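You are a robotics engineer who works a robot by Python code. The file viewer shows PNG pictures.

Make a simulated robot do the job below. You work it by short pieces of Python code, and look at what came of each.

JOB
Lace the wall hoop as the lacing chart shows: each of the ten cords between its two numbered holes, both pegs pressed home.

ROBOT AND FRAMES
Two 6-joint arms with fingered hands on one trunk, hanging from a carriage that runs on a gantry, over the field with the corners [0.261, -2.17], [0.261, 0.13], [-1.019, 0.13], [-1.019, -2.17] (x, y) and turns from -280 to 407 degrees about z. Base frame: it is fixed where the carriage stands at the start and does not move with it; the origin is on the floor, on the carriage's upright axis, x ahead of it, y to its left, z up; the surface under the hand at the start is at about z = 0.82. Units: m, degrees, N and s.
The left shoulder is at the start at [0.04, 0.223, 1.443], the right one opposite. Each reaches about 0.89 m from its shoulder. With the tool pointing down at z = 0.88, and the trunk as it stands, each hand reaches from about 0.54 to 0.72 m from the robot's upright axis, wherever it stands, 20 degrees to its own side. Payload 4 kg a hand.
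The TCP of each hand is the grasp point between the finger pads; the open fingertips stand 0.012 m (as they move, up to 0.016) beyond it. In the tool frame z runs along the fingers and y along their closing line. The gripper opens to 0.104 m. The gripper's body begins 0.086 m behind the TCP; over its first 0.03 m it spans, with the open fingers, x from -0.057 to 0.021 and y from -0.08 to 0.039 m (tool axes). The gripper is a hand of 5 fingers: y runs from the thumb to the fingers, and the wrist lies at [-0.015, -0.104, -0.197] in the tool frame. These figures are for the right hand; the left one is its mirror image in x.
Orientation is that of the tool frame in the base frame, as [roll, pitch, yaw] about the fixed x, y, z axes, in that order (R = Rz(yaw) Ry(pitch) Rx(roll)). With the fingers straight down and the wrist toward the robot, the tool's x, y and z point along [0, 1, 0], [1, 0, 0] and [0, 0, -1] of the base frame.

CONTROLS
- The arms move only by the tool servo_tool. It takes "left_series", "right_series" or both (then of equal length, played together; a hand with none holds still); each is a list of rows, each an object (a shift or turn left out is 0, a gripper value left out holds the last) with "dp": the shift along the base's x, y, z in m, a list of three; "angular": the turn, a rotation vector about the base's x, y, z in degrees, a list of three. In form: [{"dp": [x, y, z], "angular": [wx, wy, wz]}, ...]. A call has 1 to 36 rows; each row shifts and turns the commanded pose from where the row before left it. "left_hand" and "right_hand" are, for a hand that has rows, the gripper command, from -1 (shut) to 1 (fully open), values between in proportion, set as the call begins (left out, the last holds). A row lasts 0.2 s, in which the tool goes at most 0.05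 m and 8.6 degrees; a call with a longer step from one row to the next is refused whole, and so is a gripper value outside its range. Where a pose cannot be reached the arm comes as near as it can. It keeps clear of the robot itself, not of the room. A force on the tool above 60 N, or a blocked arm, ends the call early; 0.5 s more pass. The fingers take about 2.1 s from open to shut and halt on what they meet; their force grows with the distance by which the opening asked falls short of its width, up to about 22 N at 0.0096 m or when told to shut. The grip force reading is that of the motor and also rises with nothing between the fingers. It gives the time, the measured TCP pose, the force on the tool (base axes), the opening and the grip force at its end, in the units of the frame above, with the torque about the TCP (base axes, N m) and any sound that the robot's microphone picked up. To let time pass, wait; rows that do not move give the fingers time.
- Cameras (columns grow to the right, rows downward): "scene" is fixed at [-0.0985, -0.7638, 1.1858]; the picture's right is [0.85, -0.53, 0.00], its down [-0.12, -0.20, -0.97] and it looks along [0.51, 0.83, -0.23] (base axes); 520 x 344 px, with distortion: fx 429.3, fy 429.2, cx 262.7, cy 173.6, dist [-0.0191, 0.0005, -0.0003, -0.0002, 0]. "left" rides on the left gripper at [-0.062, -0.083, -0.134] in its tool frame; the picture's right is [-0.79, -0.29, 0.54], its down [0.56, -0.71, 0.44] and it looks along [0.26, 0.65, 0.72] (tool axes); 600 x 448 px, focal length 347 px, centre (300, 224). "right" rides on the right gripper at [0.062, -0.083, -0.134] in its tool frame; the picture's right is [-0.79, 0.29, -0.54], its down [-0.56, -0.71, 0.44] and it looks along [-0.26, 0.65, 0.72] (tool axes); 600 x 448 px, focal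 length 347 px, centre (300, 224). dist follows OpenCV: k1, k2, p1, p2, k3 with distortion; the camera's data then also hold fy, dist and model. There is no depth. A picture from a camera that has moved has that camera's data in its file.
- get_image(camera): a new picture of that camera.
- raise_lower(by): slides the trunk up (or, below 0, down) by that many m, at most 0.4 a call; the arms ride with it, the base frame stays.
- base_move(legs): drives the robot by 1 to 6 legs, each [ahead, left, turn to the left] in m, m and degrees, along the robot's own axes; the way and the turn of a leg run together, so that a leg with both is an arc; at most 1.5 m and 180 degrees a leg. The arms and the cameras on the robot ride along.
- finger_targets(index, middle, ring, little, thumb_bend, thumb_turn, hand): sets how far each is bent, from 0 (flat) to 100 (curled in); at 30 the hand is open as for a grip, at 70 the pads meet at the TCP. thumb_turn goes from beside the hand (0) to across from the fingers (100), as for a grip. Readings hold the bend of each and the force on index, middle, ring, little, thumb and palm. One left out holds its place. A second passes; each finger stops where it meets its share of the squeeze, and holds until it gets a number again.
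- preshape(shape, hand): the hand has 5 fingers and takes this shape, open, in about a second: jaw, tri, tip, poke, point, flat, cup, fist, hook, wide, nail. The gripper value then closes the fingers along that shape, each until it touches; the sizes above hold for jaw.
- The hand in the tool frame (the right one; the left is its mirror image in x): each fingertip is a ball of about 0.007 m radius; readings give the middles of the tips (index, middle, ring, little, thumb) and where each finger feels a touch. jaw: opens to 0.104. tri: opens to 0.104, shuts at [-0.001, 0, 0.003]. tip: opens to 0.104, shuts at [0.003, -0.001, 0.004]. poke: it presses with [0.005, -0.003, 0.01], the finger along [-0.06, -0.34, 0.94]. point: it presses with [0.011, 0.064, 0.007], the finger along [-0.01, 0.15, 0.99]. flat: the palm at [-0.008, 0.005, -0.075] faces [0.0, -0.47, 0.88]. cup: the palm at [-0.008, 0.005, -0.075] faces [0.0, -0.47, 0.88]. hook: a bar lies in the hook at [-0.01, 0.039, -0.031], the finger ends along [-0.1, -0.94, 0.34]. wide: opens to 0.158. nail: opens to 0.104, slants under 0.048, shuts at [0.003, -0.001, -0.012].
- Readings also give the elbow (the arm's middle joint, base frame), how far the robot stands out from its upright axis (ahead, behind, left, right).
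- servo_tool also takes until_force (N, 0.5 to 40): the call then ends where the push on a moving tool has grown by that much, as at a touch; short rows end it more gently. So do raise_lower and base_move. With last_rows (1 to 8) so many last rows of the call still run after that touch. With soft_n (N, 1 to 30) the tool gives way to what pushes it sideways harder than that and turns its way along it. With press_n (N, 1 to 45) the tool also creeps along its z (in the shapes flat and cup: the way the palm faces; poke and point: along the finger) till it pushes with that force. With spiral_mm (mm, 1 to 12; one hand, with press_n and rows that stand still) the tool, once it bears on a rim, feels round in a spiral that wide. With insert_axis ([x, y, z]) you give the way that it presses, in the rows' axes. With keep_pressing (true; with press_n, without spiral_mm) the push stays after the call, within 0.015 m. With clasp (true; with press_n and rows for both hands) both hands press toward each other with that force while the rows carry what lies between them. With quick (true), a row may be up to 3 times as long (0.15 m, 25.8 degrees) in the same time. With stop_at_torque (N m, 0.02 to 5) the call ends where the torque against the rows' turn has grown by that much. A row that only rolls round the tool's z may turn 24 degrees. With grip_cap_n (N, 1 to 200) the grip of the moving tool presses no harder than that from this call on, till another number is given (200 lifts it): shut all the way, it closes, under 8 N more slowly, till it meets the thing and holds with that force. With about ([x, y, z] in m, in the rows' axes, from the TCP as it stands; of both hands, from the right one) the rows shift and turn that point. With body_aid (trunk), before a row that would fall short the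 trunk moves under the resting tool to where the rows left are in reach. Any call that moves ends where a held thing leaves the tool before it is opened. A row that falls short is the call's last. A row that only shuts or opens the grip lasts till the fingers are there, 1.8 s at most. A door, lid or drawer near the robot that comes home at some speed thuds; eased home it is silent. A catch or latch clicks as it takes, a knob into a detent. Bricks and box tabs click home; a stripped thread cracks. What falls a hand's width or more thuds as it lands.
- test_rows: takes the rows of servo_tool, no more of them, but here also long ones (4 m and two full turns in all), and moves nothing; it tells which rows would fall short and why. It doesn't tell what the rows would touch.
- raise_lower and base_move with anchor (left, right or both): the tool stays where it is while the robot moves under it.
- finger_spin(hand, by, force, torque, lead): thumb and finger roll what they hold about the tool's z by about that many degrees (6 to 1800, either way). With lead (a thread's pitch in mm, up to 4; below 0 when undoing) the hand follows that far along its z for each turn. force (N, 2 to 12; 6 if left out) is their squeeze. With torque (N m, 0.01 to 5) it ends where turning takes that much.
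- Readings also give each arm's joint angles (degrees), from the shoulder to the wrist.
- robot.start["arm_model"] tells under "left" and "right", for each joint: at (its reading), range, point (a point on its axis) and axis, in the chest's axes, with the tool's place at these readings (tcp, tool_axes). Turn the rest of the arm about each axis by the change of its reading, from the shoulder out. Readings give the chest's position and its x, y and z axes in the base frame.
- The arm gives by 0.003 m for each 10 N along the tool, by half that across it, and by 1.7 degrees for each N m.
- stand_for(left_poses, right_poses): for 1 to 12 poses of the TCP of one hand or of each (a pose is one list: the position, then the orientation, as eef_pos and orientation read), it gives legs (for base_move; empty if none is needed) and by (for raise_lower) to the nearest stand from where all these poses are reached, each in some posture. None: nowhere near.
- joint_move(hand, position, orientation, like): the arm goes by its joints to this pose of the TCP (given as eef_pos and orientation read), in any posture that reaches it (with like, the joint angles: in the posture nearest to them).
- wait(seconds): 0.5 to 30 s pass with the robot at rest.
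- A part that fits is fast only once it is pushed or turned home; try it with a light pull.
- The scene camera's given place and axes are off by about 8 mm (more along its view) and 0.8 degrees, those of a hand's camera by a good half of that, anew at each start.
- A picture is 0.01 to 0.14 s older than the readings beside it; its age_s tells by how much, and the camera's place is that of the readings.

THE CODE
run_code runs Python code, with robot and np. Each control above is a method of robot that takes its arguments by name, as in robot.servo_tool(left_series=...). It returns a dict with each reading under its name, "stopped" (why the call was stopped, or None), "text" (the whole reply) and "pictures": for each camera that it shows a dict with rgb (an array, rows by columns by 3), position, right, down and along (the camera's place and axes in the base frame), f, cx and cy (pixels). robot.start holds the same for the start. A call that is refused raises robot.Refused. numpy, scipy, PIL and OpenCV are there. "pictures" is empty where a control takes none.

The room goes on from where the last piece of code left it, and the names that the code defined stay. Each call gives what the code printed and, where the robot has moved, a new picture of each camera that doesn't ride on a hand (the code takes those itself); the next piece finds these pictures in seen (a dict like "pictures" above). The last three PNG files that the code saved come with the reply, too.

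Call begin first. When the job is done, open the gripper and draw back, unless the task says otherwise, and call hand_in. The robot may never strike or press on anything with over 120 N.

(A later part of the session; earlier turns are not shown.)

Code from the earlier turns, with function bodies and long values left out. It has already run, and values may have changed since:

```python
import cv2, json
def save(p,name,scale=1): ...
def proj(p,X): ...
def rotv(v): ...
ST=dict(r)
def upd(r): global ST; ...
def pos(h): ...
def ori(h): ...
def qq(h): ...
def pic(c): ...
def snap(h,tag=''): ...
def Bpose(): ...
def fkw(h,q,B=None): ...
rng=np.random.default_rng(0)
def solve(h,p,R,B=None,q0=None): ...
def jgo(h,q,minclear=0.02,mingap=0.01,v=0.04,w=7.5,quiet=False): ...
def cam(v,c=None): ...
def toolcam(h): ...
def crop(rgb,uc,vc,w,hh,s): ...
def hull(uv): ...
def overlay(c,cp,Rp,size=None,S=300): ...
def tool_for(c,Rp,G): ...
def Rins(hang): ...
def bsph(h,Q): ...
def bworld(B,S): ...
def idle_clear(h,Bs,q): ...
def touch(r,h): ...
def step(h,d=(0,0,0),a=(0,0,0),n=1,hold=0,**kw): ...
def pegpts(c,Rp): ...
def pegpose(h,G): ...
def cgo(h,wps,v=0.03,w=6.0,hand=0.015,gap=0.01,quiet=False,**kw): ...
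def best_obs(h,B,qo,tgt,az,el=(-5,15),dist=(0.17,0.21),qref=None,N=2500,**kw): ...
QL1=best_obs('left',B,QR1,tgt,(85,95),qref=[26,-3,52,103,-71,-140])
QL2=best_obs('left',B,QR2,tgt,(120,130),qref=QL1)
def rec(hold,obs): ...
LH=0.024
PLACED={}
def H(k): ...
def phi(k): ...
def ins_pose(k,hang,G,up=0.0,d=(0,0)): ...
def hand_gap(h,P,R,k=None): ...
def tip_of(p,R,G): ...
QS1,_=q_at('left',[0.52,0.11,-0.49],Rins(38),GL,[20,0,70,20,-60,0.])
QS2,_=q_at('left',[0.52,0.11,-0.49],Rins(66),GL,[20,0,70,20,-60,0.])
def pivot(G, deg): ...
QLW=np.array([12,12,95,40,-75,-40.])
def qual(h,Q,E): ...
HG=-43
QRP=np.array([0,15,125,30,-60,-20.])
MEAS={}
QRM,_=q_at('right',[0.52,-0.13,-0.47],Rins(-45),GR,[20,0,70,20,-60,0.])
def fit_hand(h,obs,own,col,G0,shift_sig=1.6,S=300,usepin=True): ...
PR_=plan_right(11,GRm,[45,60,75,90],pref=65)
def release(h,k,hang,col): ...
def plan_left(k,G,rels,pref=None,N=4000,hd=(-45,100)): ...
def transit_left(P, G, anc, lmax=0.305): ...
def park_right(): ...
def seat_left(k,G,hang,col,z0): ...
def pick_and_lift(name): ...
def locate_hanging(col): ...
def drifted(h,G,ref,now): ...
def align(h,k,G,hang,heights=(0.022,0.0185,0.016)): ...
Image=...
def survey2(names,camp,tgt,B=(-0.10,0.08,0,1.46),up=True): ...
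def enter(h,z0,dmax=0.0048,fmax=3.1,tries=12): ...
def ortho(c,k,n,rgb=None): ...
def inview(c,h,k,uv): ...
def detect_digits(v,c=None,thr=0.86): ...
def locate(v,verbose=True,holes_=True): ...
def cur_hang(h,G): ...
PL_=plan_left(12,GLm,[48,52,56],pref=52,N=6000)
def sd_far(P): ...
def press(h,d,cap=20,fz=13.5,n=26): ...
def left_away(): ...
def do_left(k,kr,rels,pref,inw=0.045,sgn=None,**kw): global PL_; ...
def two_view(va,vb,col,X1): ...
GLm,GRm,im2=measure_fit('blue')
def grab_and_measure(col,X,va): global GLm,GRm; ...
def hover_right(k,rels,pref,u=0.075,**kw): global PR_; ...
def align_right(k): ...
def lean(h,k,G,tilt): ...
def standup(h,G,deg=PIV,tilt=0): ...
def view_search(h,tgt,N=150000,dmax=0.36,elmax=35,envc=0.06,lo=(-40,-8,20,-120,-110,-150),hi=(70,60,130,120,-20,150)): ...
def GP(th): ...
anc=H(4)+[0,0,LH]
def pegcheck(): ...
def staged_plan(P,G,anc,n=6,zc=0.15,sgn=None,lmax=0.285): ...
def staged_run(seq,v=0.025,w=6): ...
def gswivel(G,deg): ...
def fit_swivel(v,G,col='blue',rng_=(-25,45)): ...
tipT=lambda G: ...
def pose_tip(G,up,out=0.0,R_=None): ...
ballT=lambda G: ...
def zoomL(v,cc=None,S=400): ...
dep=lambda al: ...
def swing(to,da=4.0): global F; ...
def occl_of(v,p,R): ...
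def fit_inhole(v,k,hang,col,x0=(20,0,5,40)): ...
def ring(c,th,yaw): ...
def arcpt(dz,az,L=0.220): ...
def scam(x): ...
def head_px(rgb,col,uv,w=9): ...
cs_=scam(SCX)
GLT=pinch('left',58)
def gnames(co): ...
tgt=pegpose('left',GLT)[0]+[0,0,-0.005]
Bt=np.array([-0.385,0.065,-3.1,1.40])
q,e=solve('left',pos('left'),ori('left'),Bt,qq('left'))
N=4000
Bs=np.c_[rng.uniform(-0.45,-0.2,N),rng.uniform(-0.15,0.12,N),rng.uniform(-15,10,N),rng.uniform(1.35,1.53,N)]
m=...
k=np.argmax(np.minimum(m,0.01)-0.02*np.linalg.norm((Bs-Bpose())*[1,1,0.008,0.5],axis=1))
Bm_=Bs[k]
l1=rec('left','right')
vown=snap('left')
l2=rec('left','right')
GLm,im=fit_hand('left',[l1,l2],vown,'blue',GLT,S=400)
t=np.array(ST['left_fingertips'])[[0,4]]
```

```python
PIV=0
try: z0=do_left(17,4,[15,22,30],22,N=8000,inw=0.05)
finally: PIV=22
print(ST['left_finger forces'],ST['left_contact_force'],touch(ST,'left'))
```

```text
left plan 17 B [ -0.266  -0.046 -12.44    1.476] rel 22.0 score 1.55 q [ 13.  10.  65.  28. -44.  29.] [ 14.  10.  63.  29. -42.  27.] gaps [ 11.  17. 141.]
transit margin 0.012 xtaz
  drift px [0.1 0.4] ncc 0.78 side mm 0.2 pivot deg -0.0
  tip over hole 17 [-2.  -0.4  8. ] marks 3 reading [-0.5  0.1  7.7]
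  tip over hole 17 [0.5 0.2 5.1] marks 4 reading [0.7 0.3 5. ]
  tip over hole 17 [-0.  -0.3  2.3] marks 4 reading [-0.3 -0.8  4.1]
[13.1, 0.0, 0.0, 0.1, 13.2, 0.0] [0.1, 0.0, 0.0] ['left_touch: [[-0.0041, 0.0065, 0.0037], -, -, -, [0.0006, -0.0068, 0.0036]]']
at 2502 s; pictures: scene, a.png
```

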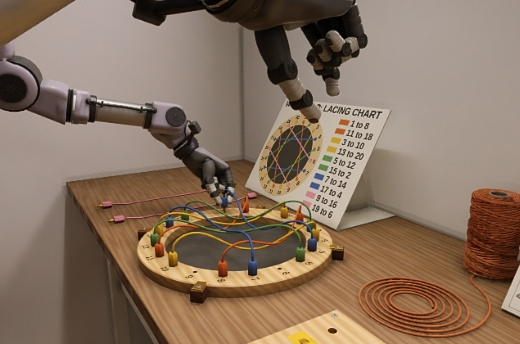

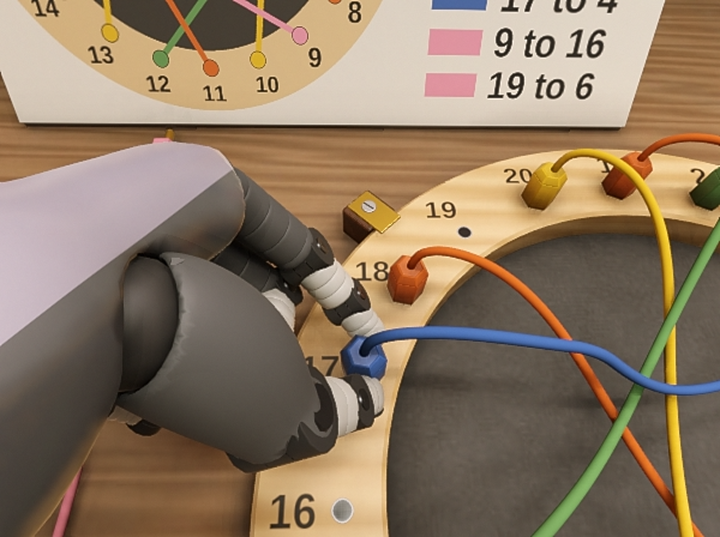

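```python
d,F=enter('left',z0)
if d>=0.0035:
    ok=press('left',d)
    if ok:
        im=release('left',17,PL_['hang'],'blue'); Image.fromarray(im).save('b.png')
print(PLACED)
```

```text
enter [0. 0.] 3.3:[-0.1, -0.1, 1.7] 4.5:[0.0, 0.4, 2.1] 4.8:[-0.0, 0.3, 1.4] [13.5, 0.0, 0.1, 0.1, 13.8, 0.0]
  press 5.8:2.4/0.0 6.0:2.3/0.4 8.0:5.3/0.4 7.7:6.5/1.6 8.1:7.3/1.2 8.2:7.6/1.2 10.5:6.6/0.3 10.9:5.9/0.4 11.4:5.8/1.0 SNAP 11.8:6.7/0.9 12.6:7.5/0.9 13.0:9.3/0.8 13.7:10.6/0.0 [21.5, 0.0, 0.0, 0.0, 21.9, 0.0] side shift [-1.7 -1.2]
  released None None [0.2, 0.1, 0.1] {}
{8: 'orange', 1: 'orange', 11: 'orange', 18: 'orange', 10: 'yellow', 3: 'yellow', 13: 'yellow', 20: 'yellow', 5: 'green', 12: 'green', 2: 'green', 15: 'green', 7: 'blue', 14: 'blue', 4: 'blue', 17: 'blue'}
at 2524 s; pictures: scene, b.png
```

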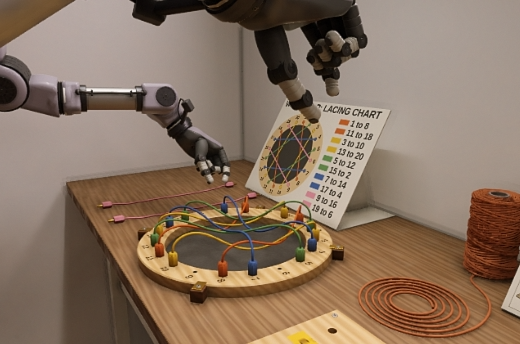

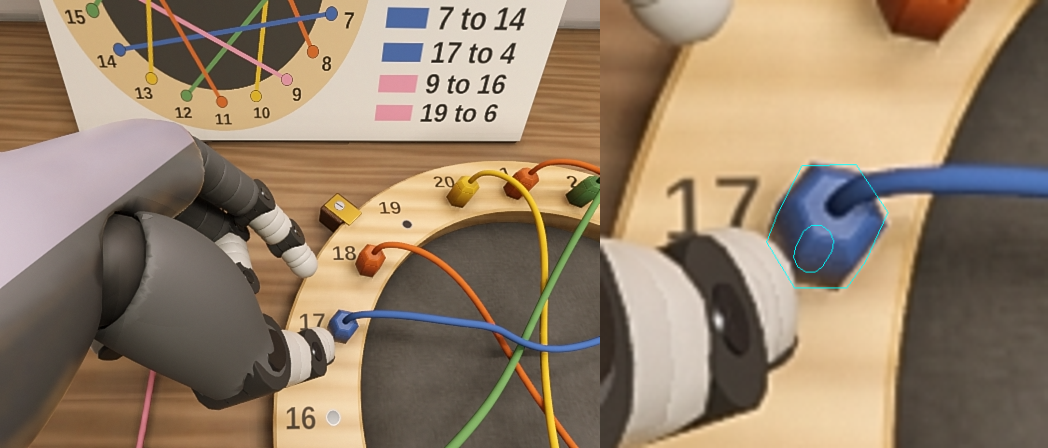

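```python
left_away(); jgo('left',QLW,quiet=True)
im=survey2(['pink1F','pink2F'],(0.37,0.40,1.13),(0.42,0.40,0.82),B=(-0.12,0.02,0,1.47),up=False)
Image.fromarray(im).save('a.png')
```

```text
lowest tcp on the way 1.011
base [-0.121  0.021  0.017  1.47 ] clear 0.147
left jgo None q [ 14.8  25.7  80.3  40.7 -83.6  29.4] dq 0.4 t 2535.5
pink1F [0.4793 0.2461] 0.3 9.2 [-0.9  0.9]
pink2F [0.4787 0.3832] -3.1 8.9 [-0.8  7. ]
at 2536 s; pictures: scene, a.png
```

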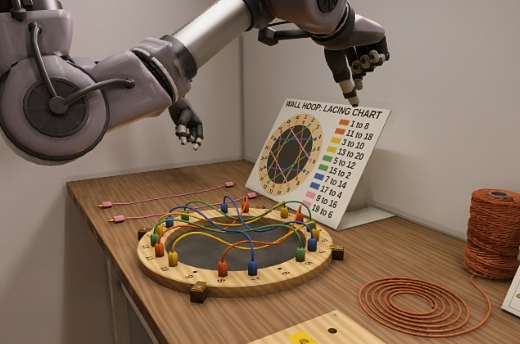

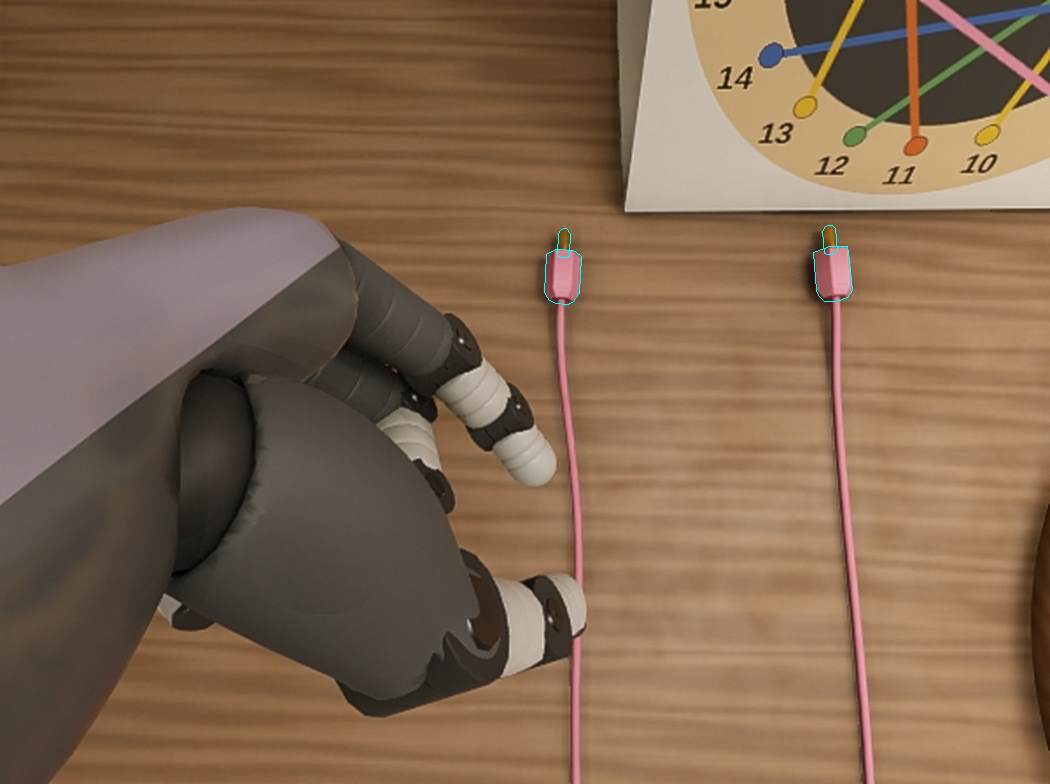

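```python
jgo('left',QLW,quiet=True)
pick_and_lift('pink1F')
X,va=locate_hanging('pink')
v=snap('right'); Image.fromarray(np.hstack([v['rgb'],overlay(cam(v),X,Rins(HG),S=448)])).save('b.png')
```

```text
pick stand [ -0.105   0.007 -10.172   1.416] 0.98 1.13 hand [0.0356, 0.0388, 0.0088]
base [ -0.106   0.006 -10.16    1.417] clear 0.158
pink1F [0.4798 0.2452] 0.2 7.3 moved mm [ 0.6 -0.9]
down [[0.4798, 0.2253, 0.8272], [0.4791, 0.2669, 0.8294]] [2.7, 0.0, 0.1, 0.1, 0.1, 0.0] ['left_touch: [[-0.0112, 0.0154, -0.0041], -, -, -, -]']
t 2560.8 w 0.0113 gf 2.6 ff [2.6, 0.0, 0.0, 0.0, 2.5, 0.1] F [-0.4, -0.1, 0.3] [-0.0065  0.0106 -0.0118] [-0.0001 -0.0154 -0.0129] ['left_touch: [[-0.0051, 0.0063, -0.012], -, -, -, [-0.0019, -0.0103, -0.0117]]'] None
t 2575.5 w 0.0113 gf 9.4 ff [7.0, 0.0, 0.0, 0.0, 7.0, 0.0] F [0.3, -0.1, 0.1] [-0.0069  0.0099 -0.0123] [ 0.0006 -0.0152 -0.0132] ['left_touch: [[-0.0043, 0.0056, -0.0099], -, -, -, [-0.001, -0.0109, -0.0122]]'] None
base [-0.17  -0.031 -0.006  1.527] clear 0.115
hanging clear 0.105 0.95
left jgo None q [  62.9  -15.3   69.8   24.8 -105.5    2.3] dq 0.4 t 2588.7
base [-0.331 -0.03  -0.12   1.528] clear 0.147
t 2590.5 w 0.0105 gf 9.0 ff [8.0, 0.1, 0.0, 0.0, 8.2, 0.0] F [0.0, 0.3, -0.2] [-0.0069  0.0099 -0.0123] [ 0.     -0.0162 -0.0137] ['left_touch: [[-0.0038, 0.0056, -0.0098], -, -, -, [-0.0017, -0.01, -0.012]]'] None
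swing px [0. 0. 1. 0.] at [ 0.2933 -0.0372  1.0875] [0.05, 0.05]
at 2609 s; pictures: scene, a.png, b.png
```

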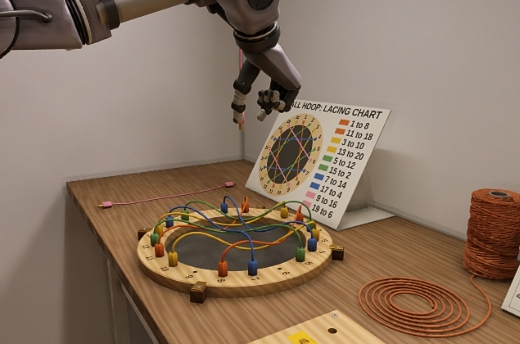

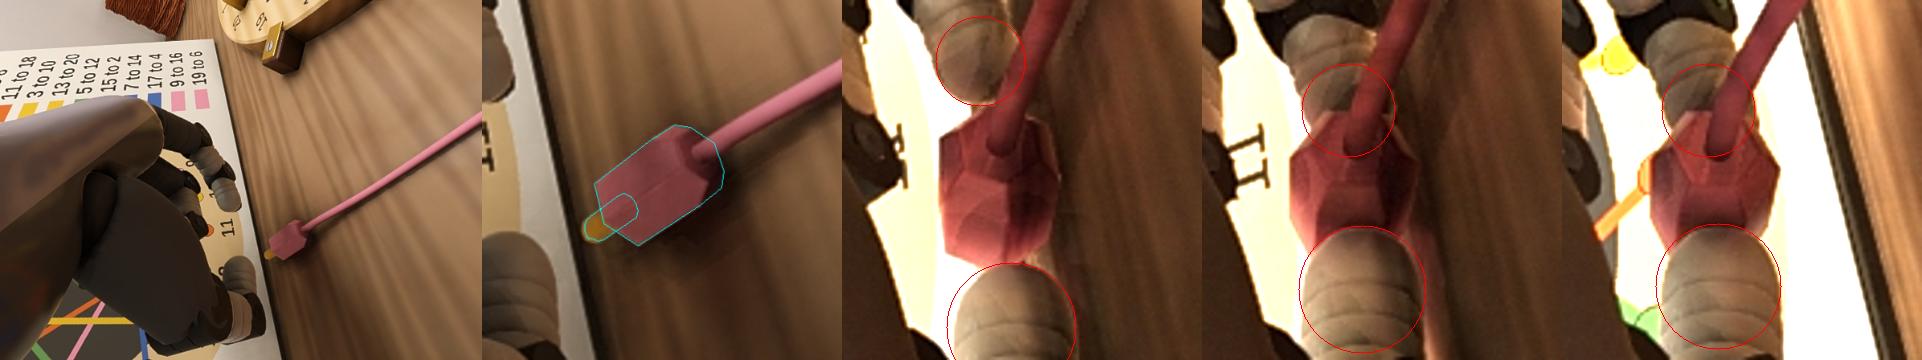

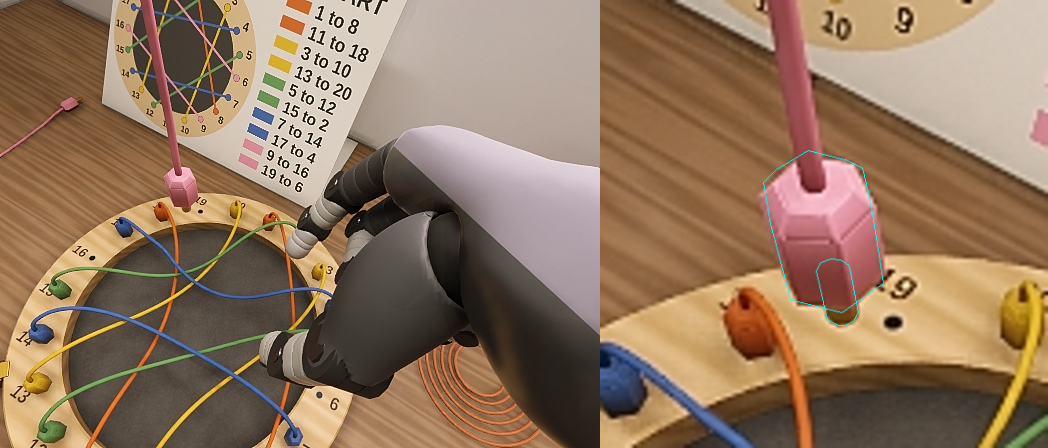

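```python
grab_and_measure('pink',X,va)
for r in (-15,0,10,20,30,45): print('R9',r,(np.array(hand_gap('right',*ins_pose(9,phi(9)+r,GRm,0),9))*1000).round())
for r in (40,46,52,58,65): print('L16',r,(np.array(hand_gap('left',*ins_pose(16,phi(16)+r,GLm,0.0095),16))*1000).round(),(np.array(hand_gap('left',*ins_pose(16,phi(16)+r,pivot(GLm,22),0),16))*1000).round())
print(touch(ST,'left'),ST['left_finger forces'])
```

```text
height 1.0876 seen 1.0875
hang fit [-0.3 -0.4  0. ] 11.7 flat off 23
centre by [-0.7 -0.9  0.2] flat off 16
t 2619.2 w 0.0093 gf 14.2 ff [13.0, 0.0, 0.0, 0.0, 13.1, 0.1] F [0.08, 0.19, -0.18] [0.0058 0.0102 0.0043] [-0.002  -0.0144  0.0032] ['right_touch: [[0.0051, 0.0063, 0.0032], -, -, -, [0.0002, -0.0095, 0.0035]]'] None
left in hand: d [0.7 2.  0.4] tip [0.6 2.  2.8] tilt [-5.3  0. ] roll 39 shifts [-2.3 -1.5 -0.9  0.2] score [6.6, 9.9, 3.8]
right in hand: d [-2.1 -1.6  1. ] tip [-2.2 -2.2  0.4] tilt [ 1.3 -1.4] roll 25 shifts [-0.4 -0.4 -0.   2.5] score [7.5, 8.7, 4.6]
tips above hoop when home [0.0093 0.0097]
R9 -15 [ 12.   6. 146.]
R9 0 [  9.   8. 131.]
R9 10 [  9.   4. 122.]
R9 20 [  9.   1. 116.]
R9 30 [  9.   0. 111.]
R9 45 [ 11.   0. 110.]
L16 40 [  1.   4. 195.] [  6.   3. 190.]
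L16 46 [  0.   4. 198.] [  5.   5. 192.]
L16 52 [ -0.   5. 200.] [  5.   9. 194.]
L16 58 [ -1.   7. 203.] [  5.  10. 197.]
L16 65 [ -1.   6. 206.] [  4.   6. 200.]
['left_touch: [[-0.0051, 0.0064, -0.0109], -, -, -, [-0.0011, -0.0086, -0.0121]]'] [8.2, 0.0, 0.1, 0.0, 8.3, 0.0]
at 2657 s; pictures: scene, b.png
```

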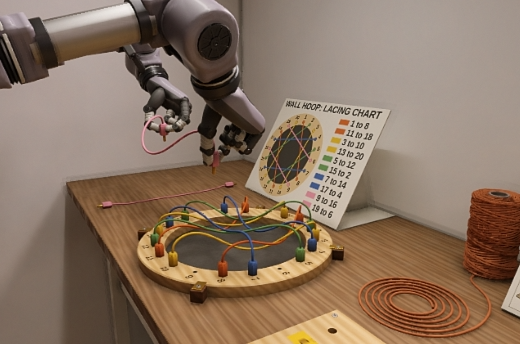

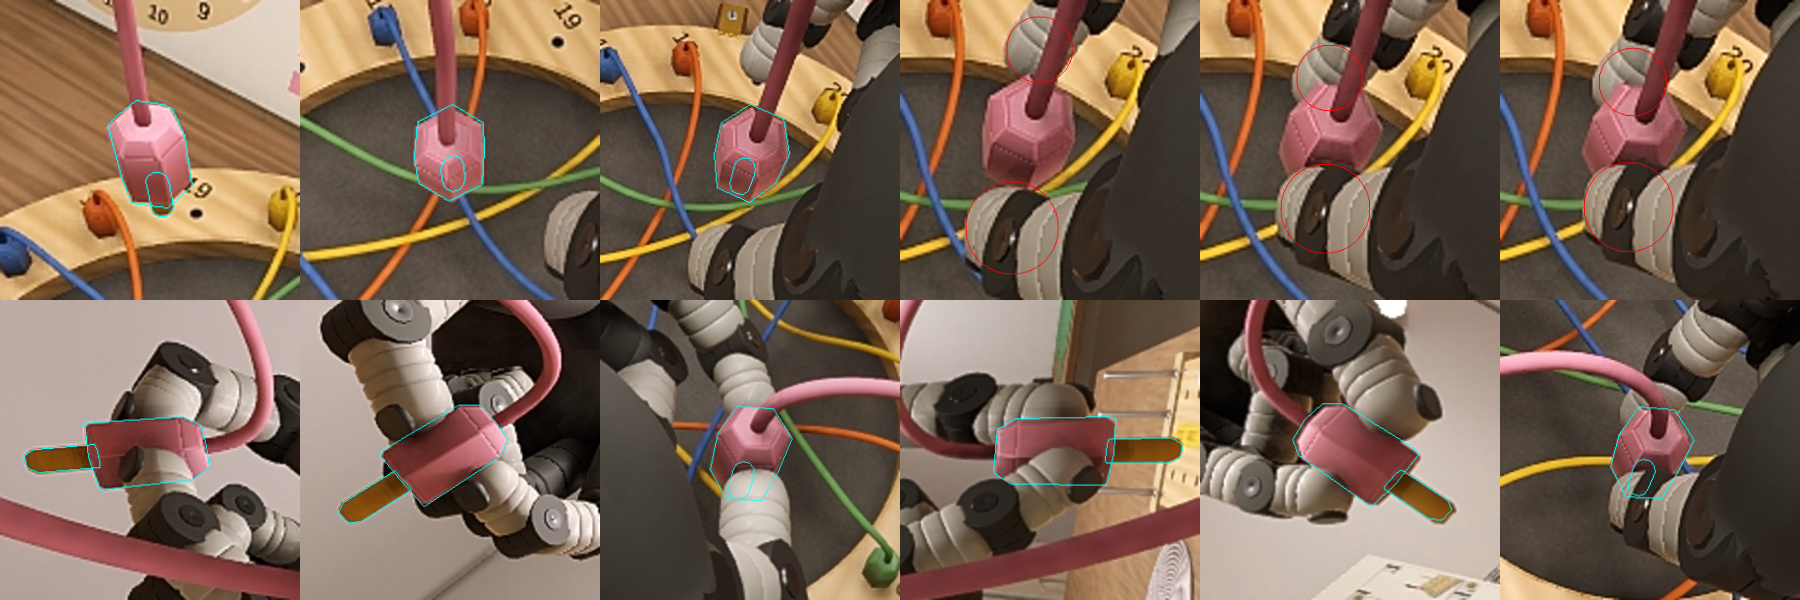

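```python
vs=hover_right(9,[-3,3,8],3,N=16000,hd=(-55,30))
drifted('left',GLm,MEAS['l'][2],vs[1]); print(touch(ST,'left'))
```

```text
right plan 9 B [-0.513 -0.109 21.205  1.469] rel 3.0 scores 0.48 0.51 qR [ 32.  -8.  23. -58. -48. 134.] qL [ 47. -14.  31.  38. -80. -37.] gaps [  9.   7. 128.] n 183
other order: leash 0.401
base [-0.513 -0.108 20.989  1.471] clear 0.113
  drift px [-0.1 -0.9] ncc 0.93 side mm -0.42 pivot deg -0.1
['left_touch: [[-0.005, 0.0059, -0.0115], -, -, -, [-0.0009, -0.0084, -0.0116]]']
at 2669 s; pictures: scene, a.png
```

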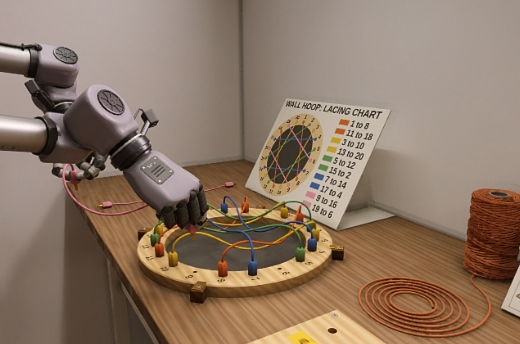

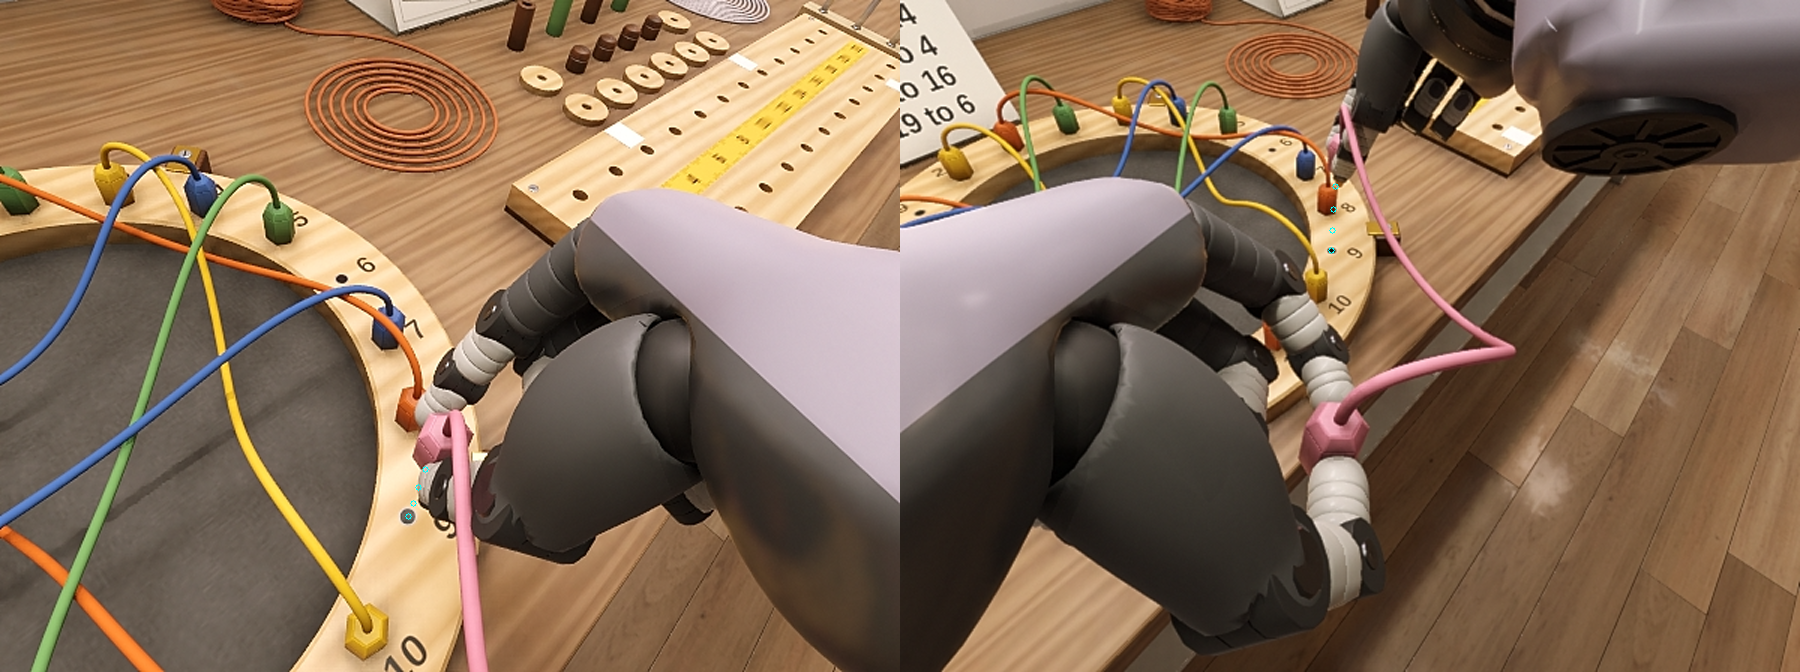

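```python
c,Rp=pegpose('left',GLm); print(c,cur_hang('left',GLm),np.linalg.norm(c-H(9)))
best=None
for i in range(300):
    cn=np.array([rng.uniform(0.05,0.16),rng.uniform(0.03,0.14),rng.uniform(0.96,1.03)]); hg=rng.uniform(55,100)
    L=np.linalg.norm(cn-H(9)-[0,0,0.012])
    if not 0.245<L<0.275: continue
    q,e=solve('left',*tool_for(cn,Rins(hg),GLm),None,qq('left'))
    if e>1e-3: continue
    s=qual('left',q[None],np.array([e]))[0]; az=np.degrees(np.arctan2(*(cn-H(9))[[1,0]]))
    if s>0.3 and (best is None or az<best[0]): best=(az,cn,hg,q,s)
print(best)
jgo('left',best[3],v=0.015,w=4,quiet=True)
z0=align_right(9)
```

```text
[0.0044 0.0613 0.9898] 48.896767978978254 0.28024255781504076
(np.float64(99.58210651033481), array([0.1156, 0.1038, 0.9969]), 95.5848154610524, array([ 48.4962, -13.2146,  28.08  ,  36.3982, -46.8919,  -3.0561]), np.float64(0.43621923779367994))
  drift px [3.  4.4] ncc 0.65 side mm -1.91 pivot deg 5.2
  tip over hole 9 [1.2 2.4 8.2] marks 0 reading [1.4 2.6 8. ]
  tip over hole 9 [0.1 1.6 4.9] marks 0 reading [-0.   1.8  4.6]
  tip over hole 9 [1.1 0.7 2.5] marks 0 reading [1.  1.3 2.3]
[14.1, 0.0, 0.0, 0.0, 13.9, 0.1] [1.3, 0.6, -1.0]
at 2678 s; pictures: scene, a.png
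```

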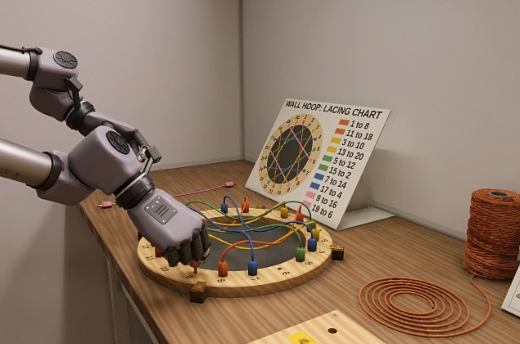

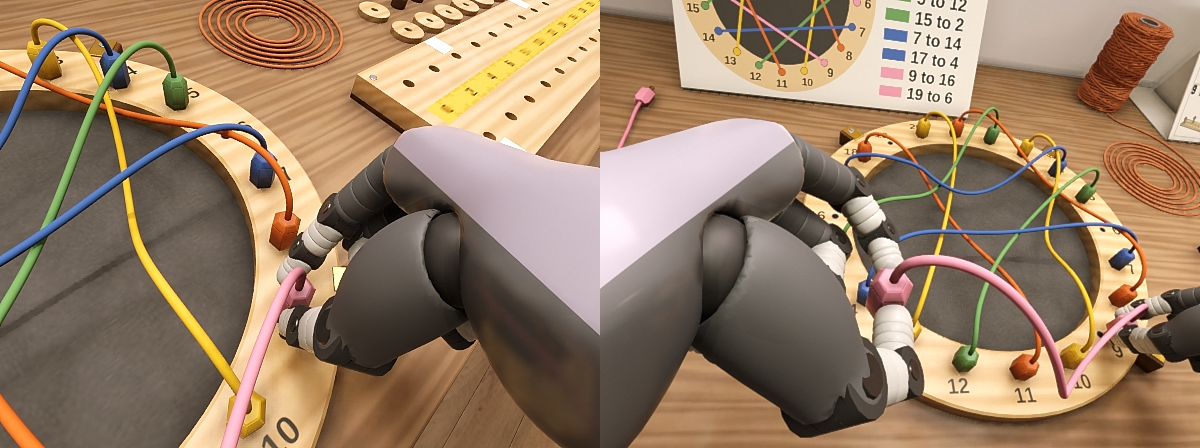

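```python
vl=snap('left'); pl,Rl,cl,nl=locate(vl); vr=snap('right'); vs_=snap('scene')
def sv2(c,rgb,k,size,S=500,G=None):
    uv=proj(c,H(k)+[0,0,0.008]); im,f,_=crop(rgb,uv[0],uv[1],size,size,S//size); a=np.linspace(0,2*np.pi,24)
    cv2.polylines(im,[np.round(f(proj(c,H(k)+0.0035*np.c_[np.cos(a),np.sin(a),0*a]))).astype(np.int32)],True,(0,255,0),1)
    if G is not None: cv2.polylines(im,[np.round(f(hull(proj(c,pegpts(*G)[1])))).astype(np.int32)],True,(0,255,255),1)
    return cv2.resize(im,(S,S))
Gw=pegpose('right',GRm)
Image.fromarray(np.hstack([sv2(cl,vl['rgb'],9,50,G=Gw),sv2(cs_,vs_['rgb'],9,35,G=Gw),overlay(dict(toolcam('right'),rgb=vr['rgb']),*GRm,S=500),overlay(dict(toolcam('right'),rgb=MEAS['r'][2]['rgb']),*GRm,S=500)])).save('a.png'); print(((tip_of(pos('right'),ori('right'),GRm)-H(9))*1000).round(1))
```

```text
locate left [9] [11, 12] med px 0.2 vs reading mm [-1.2  0.8 -0.6]
[ 0.5 -1.7  2.2]
at 2678 s; pictures: a.png
```

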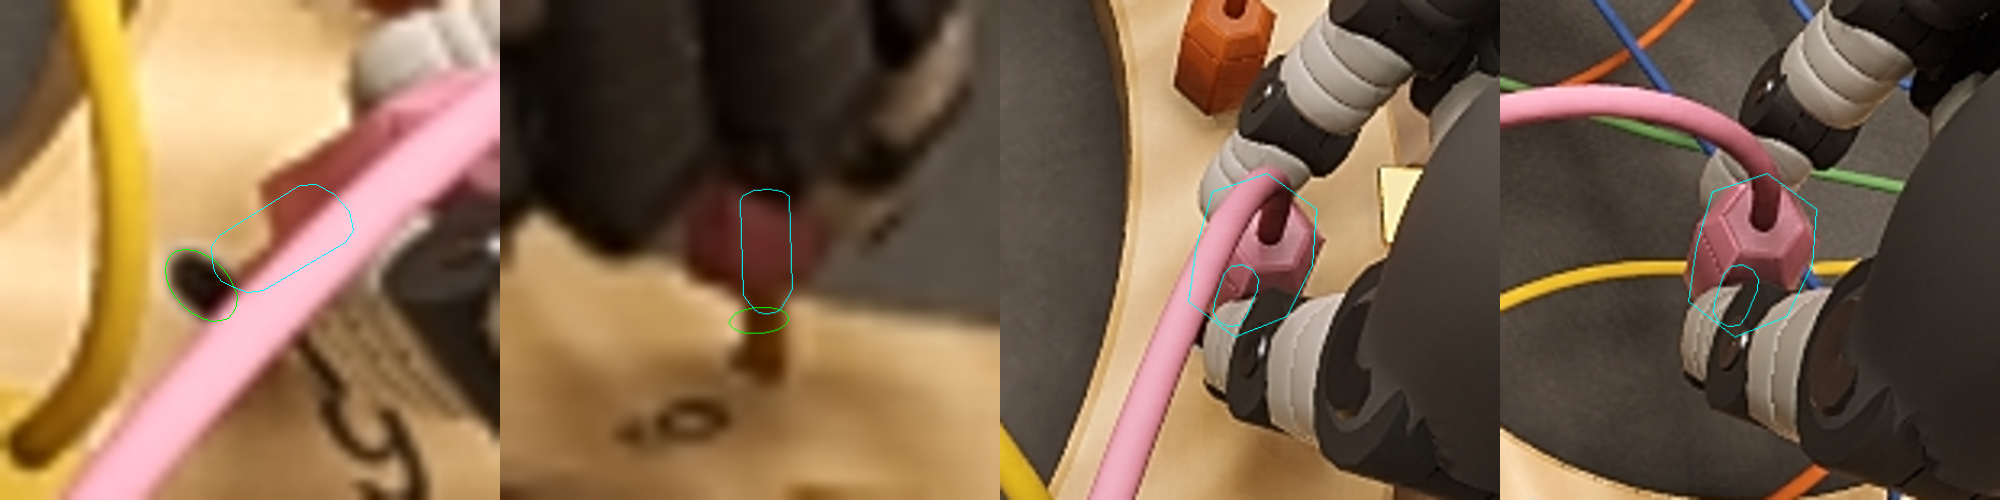

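```python
out=[]; LV=[]
for d_ in ([-0.015,-0.02,-0.01],[-0.015,-0.015,-0.015]):
    step('left',d_,n=3,hold=3); vl=snap('left'); pl,Rl,cl,nl=locate(vl); LV.append(dict(cl,rgb=vl['rgb'])); out.append(sv2(cl,vl['rgb'],9,50,S=600,G=Gw))
Image.fromarray(np.hstack(out)).save('a.png')
```

```text
locate left [9] [11] med px 0.11 vs reading mm [ 0.2 -0.   0.1]
locate left [9] [9, 11] med px 0.38 vs reading mm [0.6 0.2 0.3]
at 2680 s; pictures: scene, a.png
```

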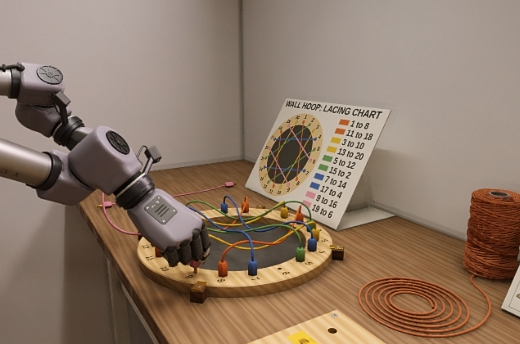

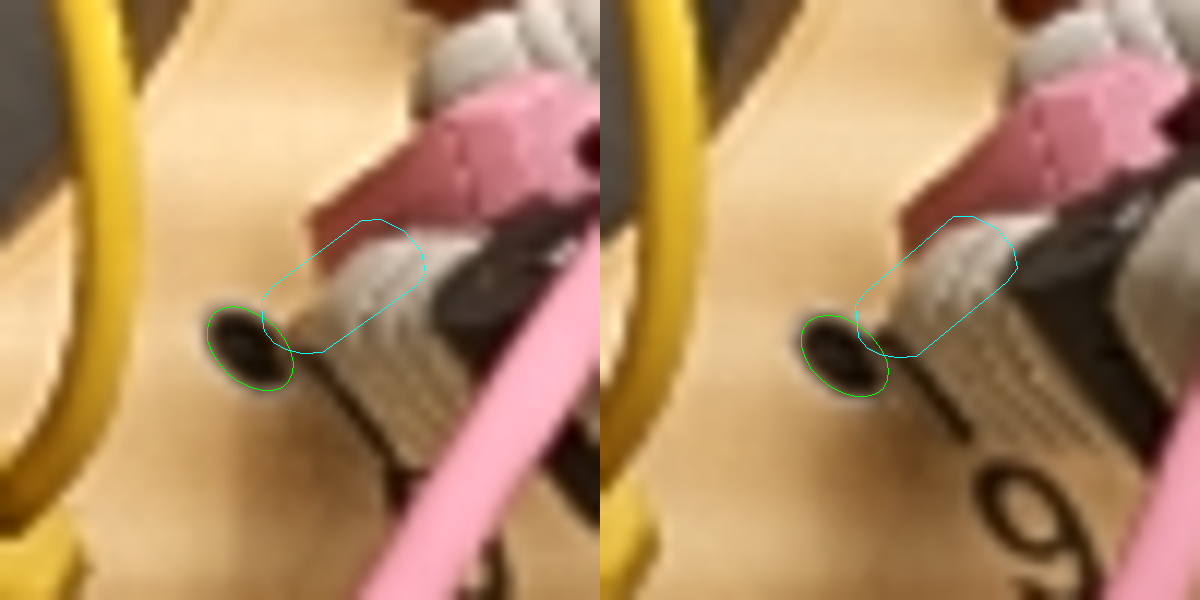

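```python
step('right',[0.0007,0.0045,0],n=2,hold=3); vl=snap('left'); pl,Rl,cl,nl=locate(vl)
sc_=np.mean([pic('scene')['rgb'].astype(float) for i in range(4)],0).astype(np.uint8)
Image.fromarray(np.hstack([sv2(cl,vl['rgb'],9,40,S=600),cv2.resize(sc_[250:290,175:215],(600,600),interpolation=cv2.INTER_CUBIC)])).save('a.png')
```

```text
locate left [] [11] med px 0.15 vs reading mm [0.5 0.1 0.3]
at 2681 s; pictures: scene, a.png
```

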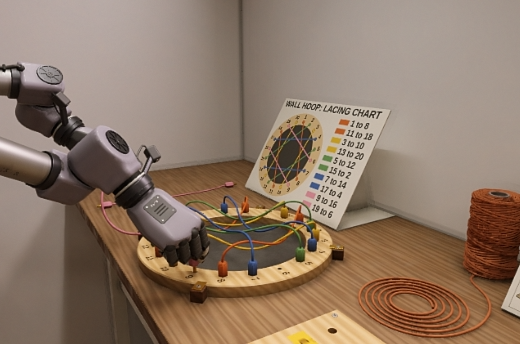

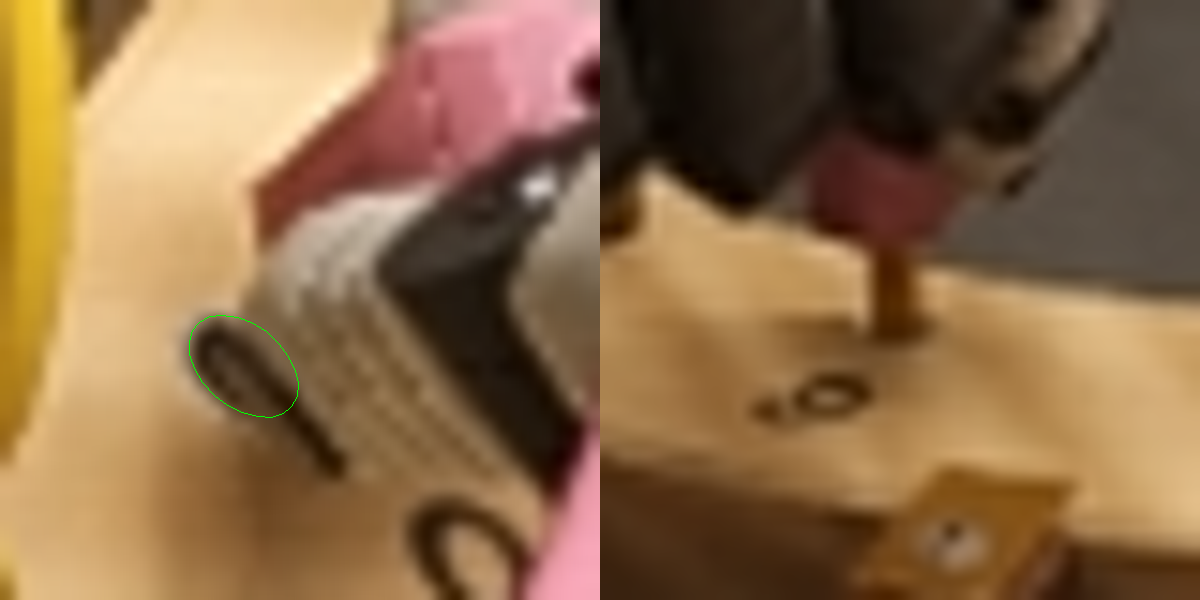

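```python
RELG=-0.56
d,F=enter('right',0.002); ok=False
if d>=0.0035: ok=press('right',d)
print(ok)
if ok:
    c,Rp=pegpose('left',GLm); q,e=solve('left',*tool_for(best[1]+[0.005,-0.005,0],Rins(best[2]),GLm),None,qq('left')); jgo('left',q,v=0.012,w=3,quiet=True)
    im=release('right',9,PR_['hang'],'pink'); Image.fromarray(np.hstack([im,snap('left')['rgb']])).save('b.png')
print(PLACED)
```

```text
enter [0. 0.] 2.4:[0.4, 0.9, 2.4] 3.6:[-0.0, 0.6, 1.5] 4.8:[-0.2, 0.5, 2.2] [14.2, 0.1, 0.0, 0.0, 14.7, 0.0]
  press 6.8:4.0/1.7 6.7:6.3/1.9 6.9:6.9/0.2 8.5:9.3/1.6 8.7:9.3/0.6 7.5:11.5/0.5 7.7:11.7/1.1 7.7:11.8/0.8 8.9:13.0/0.5 9.0:12.4/0.7 9.4:13.3/0.4 9.8:13.3/0.8 10.6:13.2/0.6 12.4:9.9/1.5 12.5:9.5/1.4 SNAP 12.7:13.2/1.6 [21.7, 0.0, 0.0, 0.0, 28.6, 0.0] side shift [-0.3  0.6]
True
  released None None [0.2, 0.1, -1.0] {}
{8: 'orange', 1: 'orange', 11: 'orange', 18: 'orange', 10: 'yellow', 3: 'yellow', 13: 'yellow', 20: 'yellow', 5: 'green', 12: 'green', 2: 'green', 15: 'green', 7: 'blue', 14: 'blue', 4: 'blue', 17: 'blue', 9: 'pink'}
at 2708 s; pictures: scene, b.png
```

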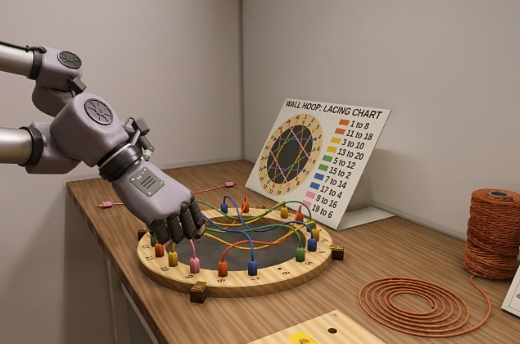

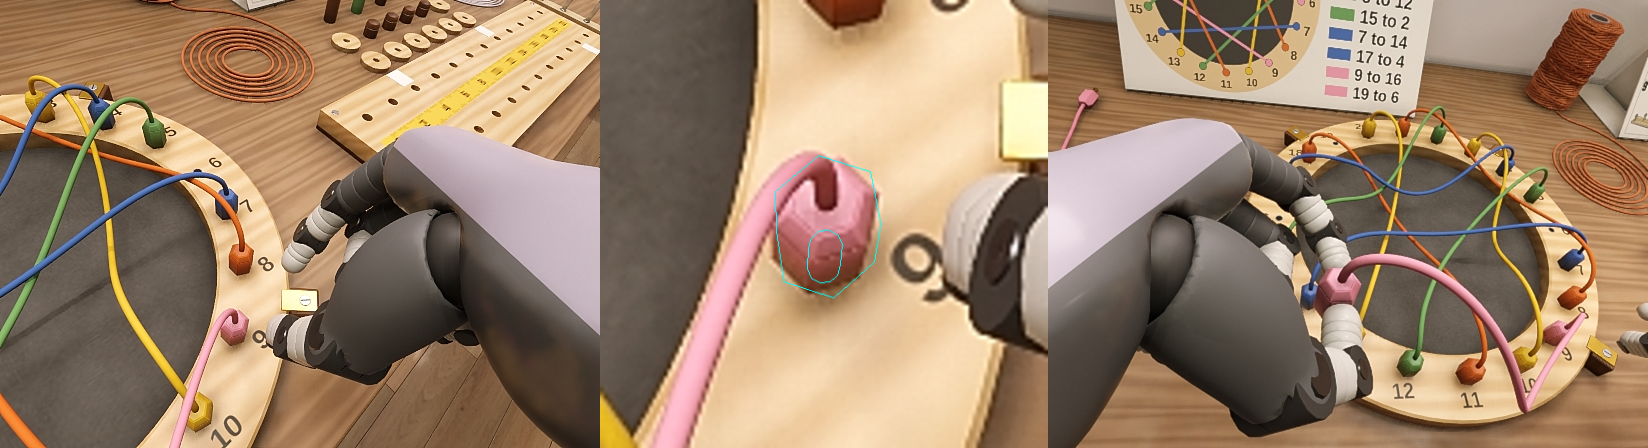

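```python
anc=H(9)+[0,0,LH]; park_right()
c=pegpose('left',GLm)[0]; print(c,np.linalg.norm(c-anc))
cgo('left',[tool_for(np.array([0.125,0.065,1.02]),Rins(90),GLm)],v=0.012,w=3,quiet=True); upd(robot.raise_lower(by=0.035)); print(np.linalg.norm(pegpose('left',GLm)[0]-anc))
B=Bpose(); d=rotv([0,0,-B[2]])[:2,:2]@np.array([0.11,-0.03]); r=robot.base_move(legs=[[float(d[0]),float(d[1]),0]]); upd(r); c=pegpose('left',GLm)[0]; print(r['stopped'],c,np.linalg.norm(c-anc))
v=snap('left'); drifted('left',GLm,MEAS['l'][2],v); save(v,'a.png',1.3)
```

```text
[0.12   0.0993 0.9941] 0.2595713841727025
0.2696749437320431
None [0.2326 0.0363 1.0573] 0.26165074537260646
  drift px [-0.7 -0.1] ncc 0.9 side mm -0.06 pivot deg 0.6
at 2717 s; pictures: scene, a.png
```

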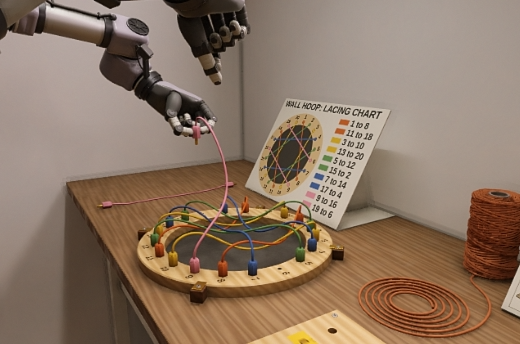

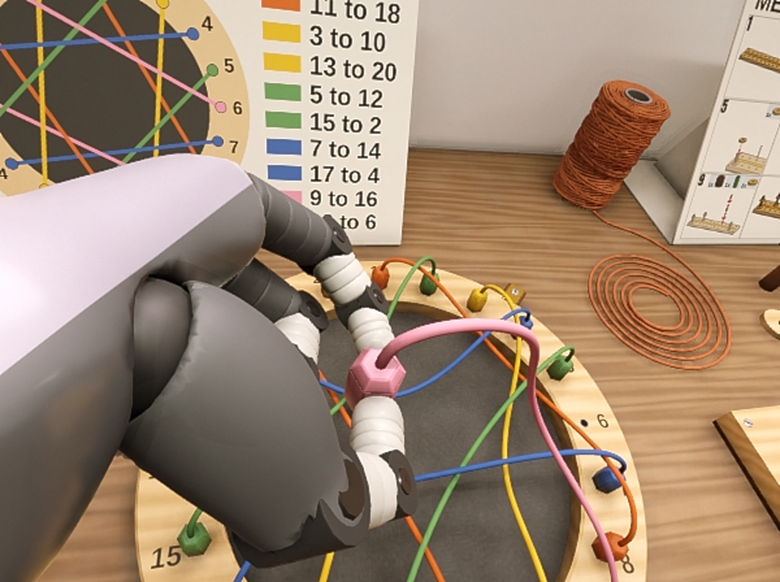

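```python
def do_left(k,kr,rels,pref,inw=0.055,sgn=None,lmax=0.285,**kw):
    global PL_
    if np.abs(qq('right')-QRP).max()>4: park_right()
    u=H(kr)-H(k); u/=np.linalg.norm(u); anc=H(kr)+[0,0,LH]
    for t in range(5):
        PL_=plan_left(k,GLm,rels,pref=pref,**kw); P,R=ins_pose(k,PL_['hang'],GLm,0.11)
        q,e=solve('left',P+inw*u,R,PL_['B'],PL_['qup'])
        if e>1e-3 or np.abs(q-PL_['qup']).max()>40: print('no inward pose',e); continue
        c_,seq=staged_plan(dict(PL_,qup=q),GLm,anc,n=4,sgn=sgn,lmax=lmax,zc=0.17)
        if c_.min()>0: staged_run(seq,v=0.018,w=4.5); break
    else: raise RuntimeError('no plan')
    cgo('left',[ins_pose(k,PL_['hang'],GLm,0.075)],v=0.012,quiet=True)
    own,cc,z0=align('left',k,GLm,PL_['hang']); save(own,'a.png',1.2); return z0
z0=do_left(16,9,[54,58],56,N=8000); print(ST['left_finger forces'],ST['left_contact_force'],touch(ST,'left'))
```

```text
left plan 16 B [-0.346 -0.161  2.3    1.405] rel 58.0 score 0.91 q [ 19.  -2.  54. -32. -28. 101.] [ 28.  -5.  44. -39. -46.  93.] gaps [ -1.   7. 197.]
staged: turn 58 margins [0.003 0.135 0.023 0.072 0.199 0.002]
  drift px [-1.  -0.5] ncc 0.77 side mm -0.27 pivot deg 0.8
  tip over hole 16 [ 0.3 -1.9  7.4] marks 0 reading [ 0.5 -2.2  7.2]
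  tip over hole 16 [-0.9  0.2  5.4] marks 0 reading [-0.7  0.3  5.4]
  tip over hole 16 [0.7 0.7 1.4] marks 0 reading [0.9 0.7 1.6]
[8.7, 0.1, 0.0, 0.0, 8.6, 0.0] [0.9, 0.0, 0.4] ['left_touch: [[-0.0046, 0.0052, -0.0115], -, -, -, [-0.0004, -0.0085, -0.0121]]']
at 2745 s; pictures: scene, a.png
```

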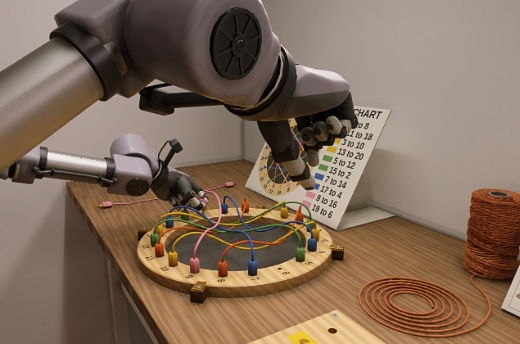

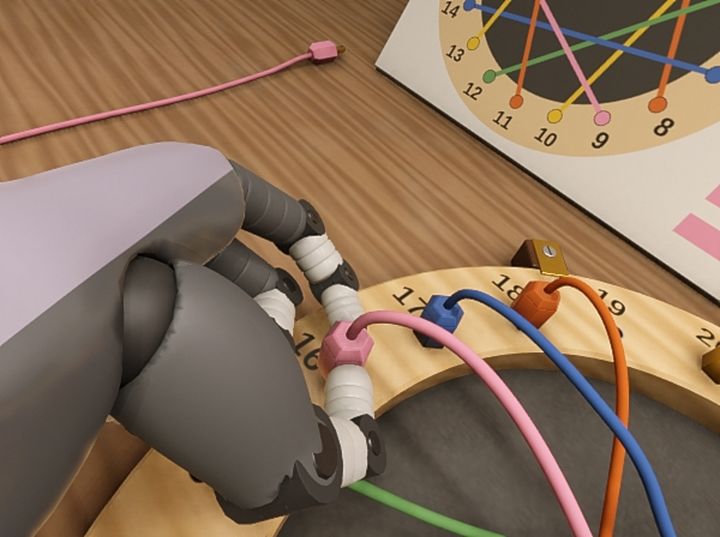

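```python
RELG=-0.54
im=seat_left(16,GLm,PL_['hang'],'pink',z0)
print(PLACED)
if im is not None: Image.fromarray(im).save('b.png')
```

```text
enter [0. 0.] 0.6:[-0.2, 0.1, 0.5] 1.8:[0.2, -0.4, 2.3] 3.0:[-0.9, -1.0, 4.6] [17.8, 0.0, 0.1, 0.1, 19.7, 0.0]
  enter [-0.9 -0.9] 0.5:[-0.1, 0.0, 1.2] 1.7:[-0.4, -0.9, 4.0] [18.1, 0.1, 0.0, 0.0, 19.1, 0.1]
  enter [-1.5  1. ] 0.5:[0.4, -0.2, 1.2] 1.7:[-0.3, -0.8, 4.5] [18.2, 0.0, 0.0, 0.1, 19.3, 0.0]
  enter [ 1.5 -1. ] 0.5:[-0.0, -0.4, 1.2] 1.7:[-0.3, -1.3, 3.7] [18.0, 0.1, 0.1, 0.1, 19.7, 0.1]
  enter [1.6 0.8] 0.5:[-0.2, -0.2, 0.5] 1.7:[-0.2, -0.8, 3.8] [17.1, 0.0, 0.0, 0.0, 18.3, 0.0]
  enter [0.1 1.8] 0.5:[-0.3, -0.3, 1.6] 1.7:[-0.4, -1.1, 4.2] [18.5, 0.1, 0.0, 0.0, 19.8, 0.0]
  enter [-0.1 -1.8] 0.5:[-0.6, -0.2, 0.7] 1.7:[0.0, -0.7, 3.8] [17.8, 0.0, 0.0, 0.0, 18.9, 0.0]
  enter [ 1.5 -2.8] 1.7:[0.1, -0.2, 0.4] 2.9:[-0.2, -0.2, 1.1] 4.1:[-0.2, -0.4, 1.6] [10.0, 0.0, 0.0, 0.1, 10.3, 0.0]
  standup [[1.0, -0.0, 1.5], [0.9, 0.1, 1.5], [0.9, 0.4, 2.1], [0.5, 0.8, 1.5]] [5.7, 0.0, 0.0, 0.0, 5.1, 0.1] 0.0076
  press 6.6:4.8/0.8 6.8:6.4/1.9 6.8:7.2/0.5 7.0:8.1/0.6 10.0:6.3/0.4 10.0:6.1/0.3 10.2:8.6/1.5 10.2:7.5/0.2 10.5:9.5/1.3 9.3:11.8/2.4 9.5:10.3/0.5 9.7:12.1/0.6 9.7:12.3/1.2 10.3:12.7/0.8 10.6:14.7/2.2 10.7:14.5/2.0 10.7:14.4/1.4 11.4:11.8/0.6 11.5:11.9/0.2 11.8:11.8/0.8 15.6:6.3/3.7 SNAP 16.0:7.9/1.8 16.1:10.7/0.8 [22.8, 0.0, 0.0, 0.1, 23.6, 0.0] side shift [-2.1  0.2]
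  released None None [-0.5, -0.9, -0.4] {}
{8: 'orange', 1: 'orange', 11: 'orange', 18: 'orange', 10: 'yellow', 3: 'yellow', 13: 'yellow', 20: 'yellow', 5: 'green', 12: 'green', 2: 'green', 15: 'green', 7: 'blue', 14: 'blue', 4: 'blue', 17: 'blue', 9: 'pink', 16: 'pink'}
at 2800 s; pictures: scene, b.png
```

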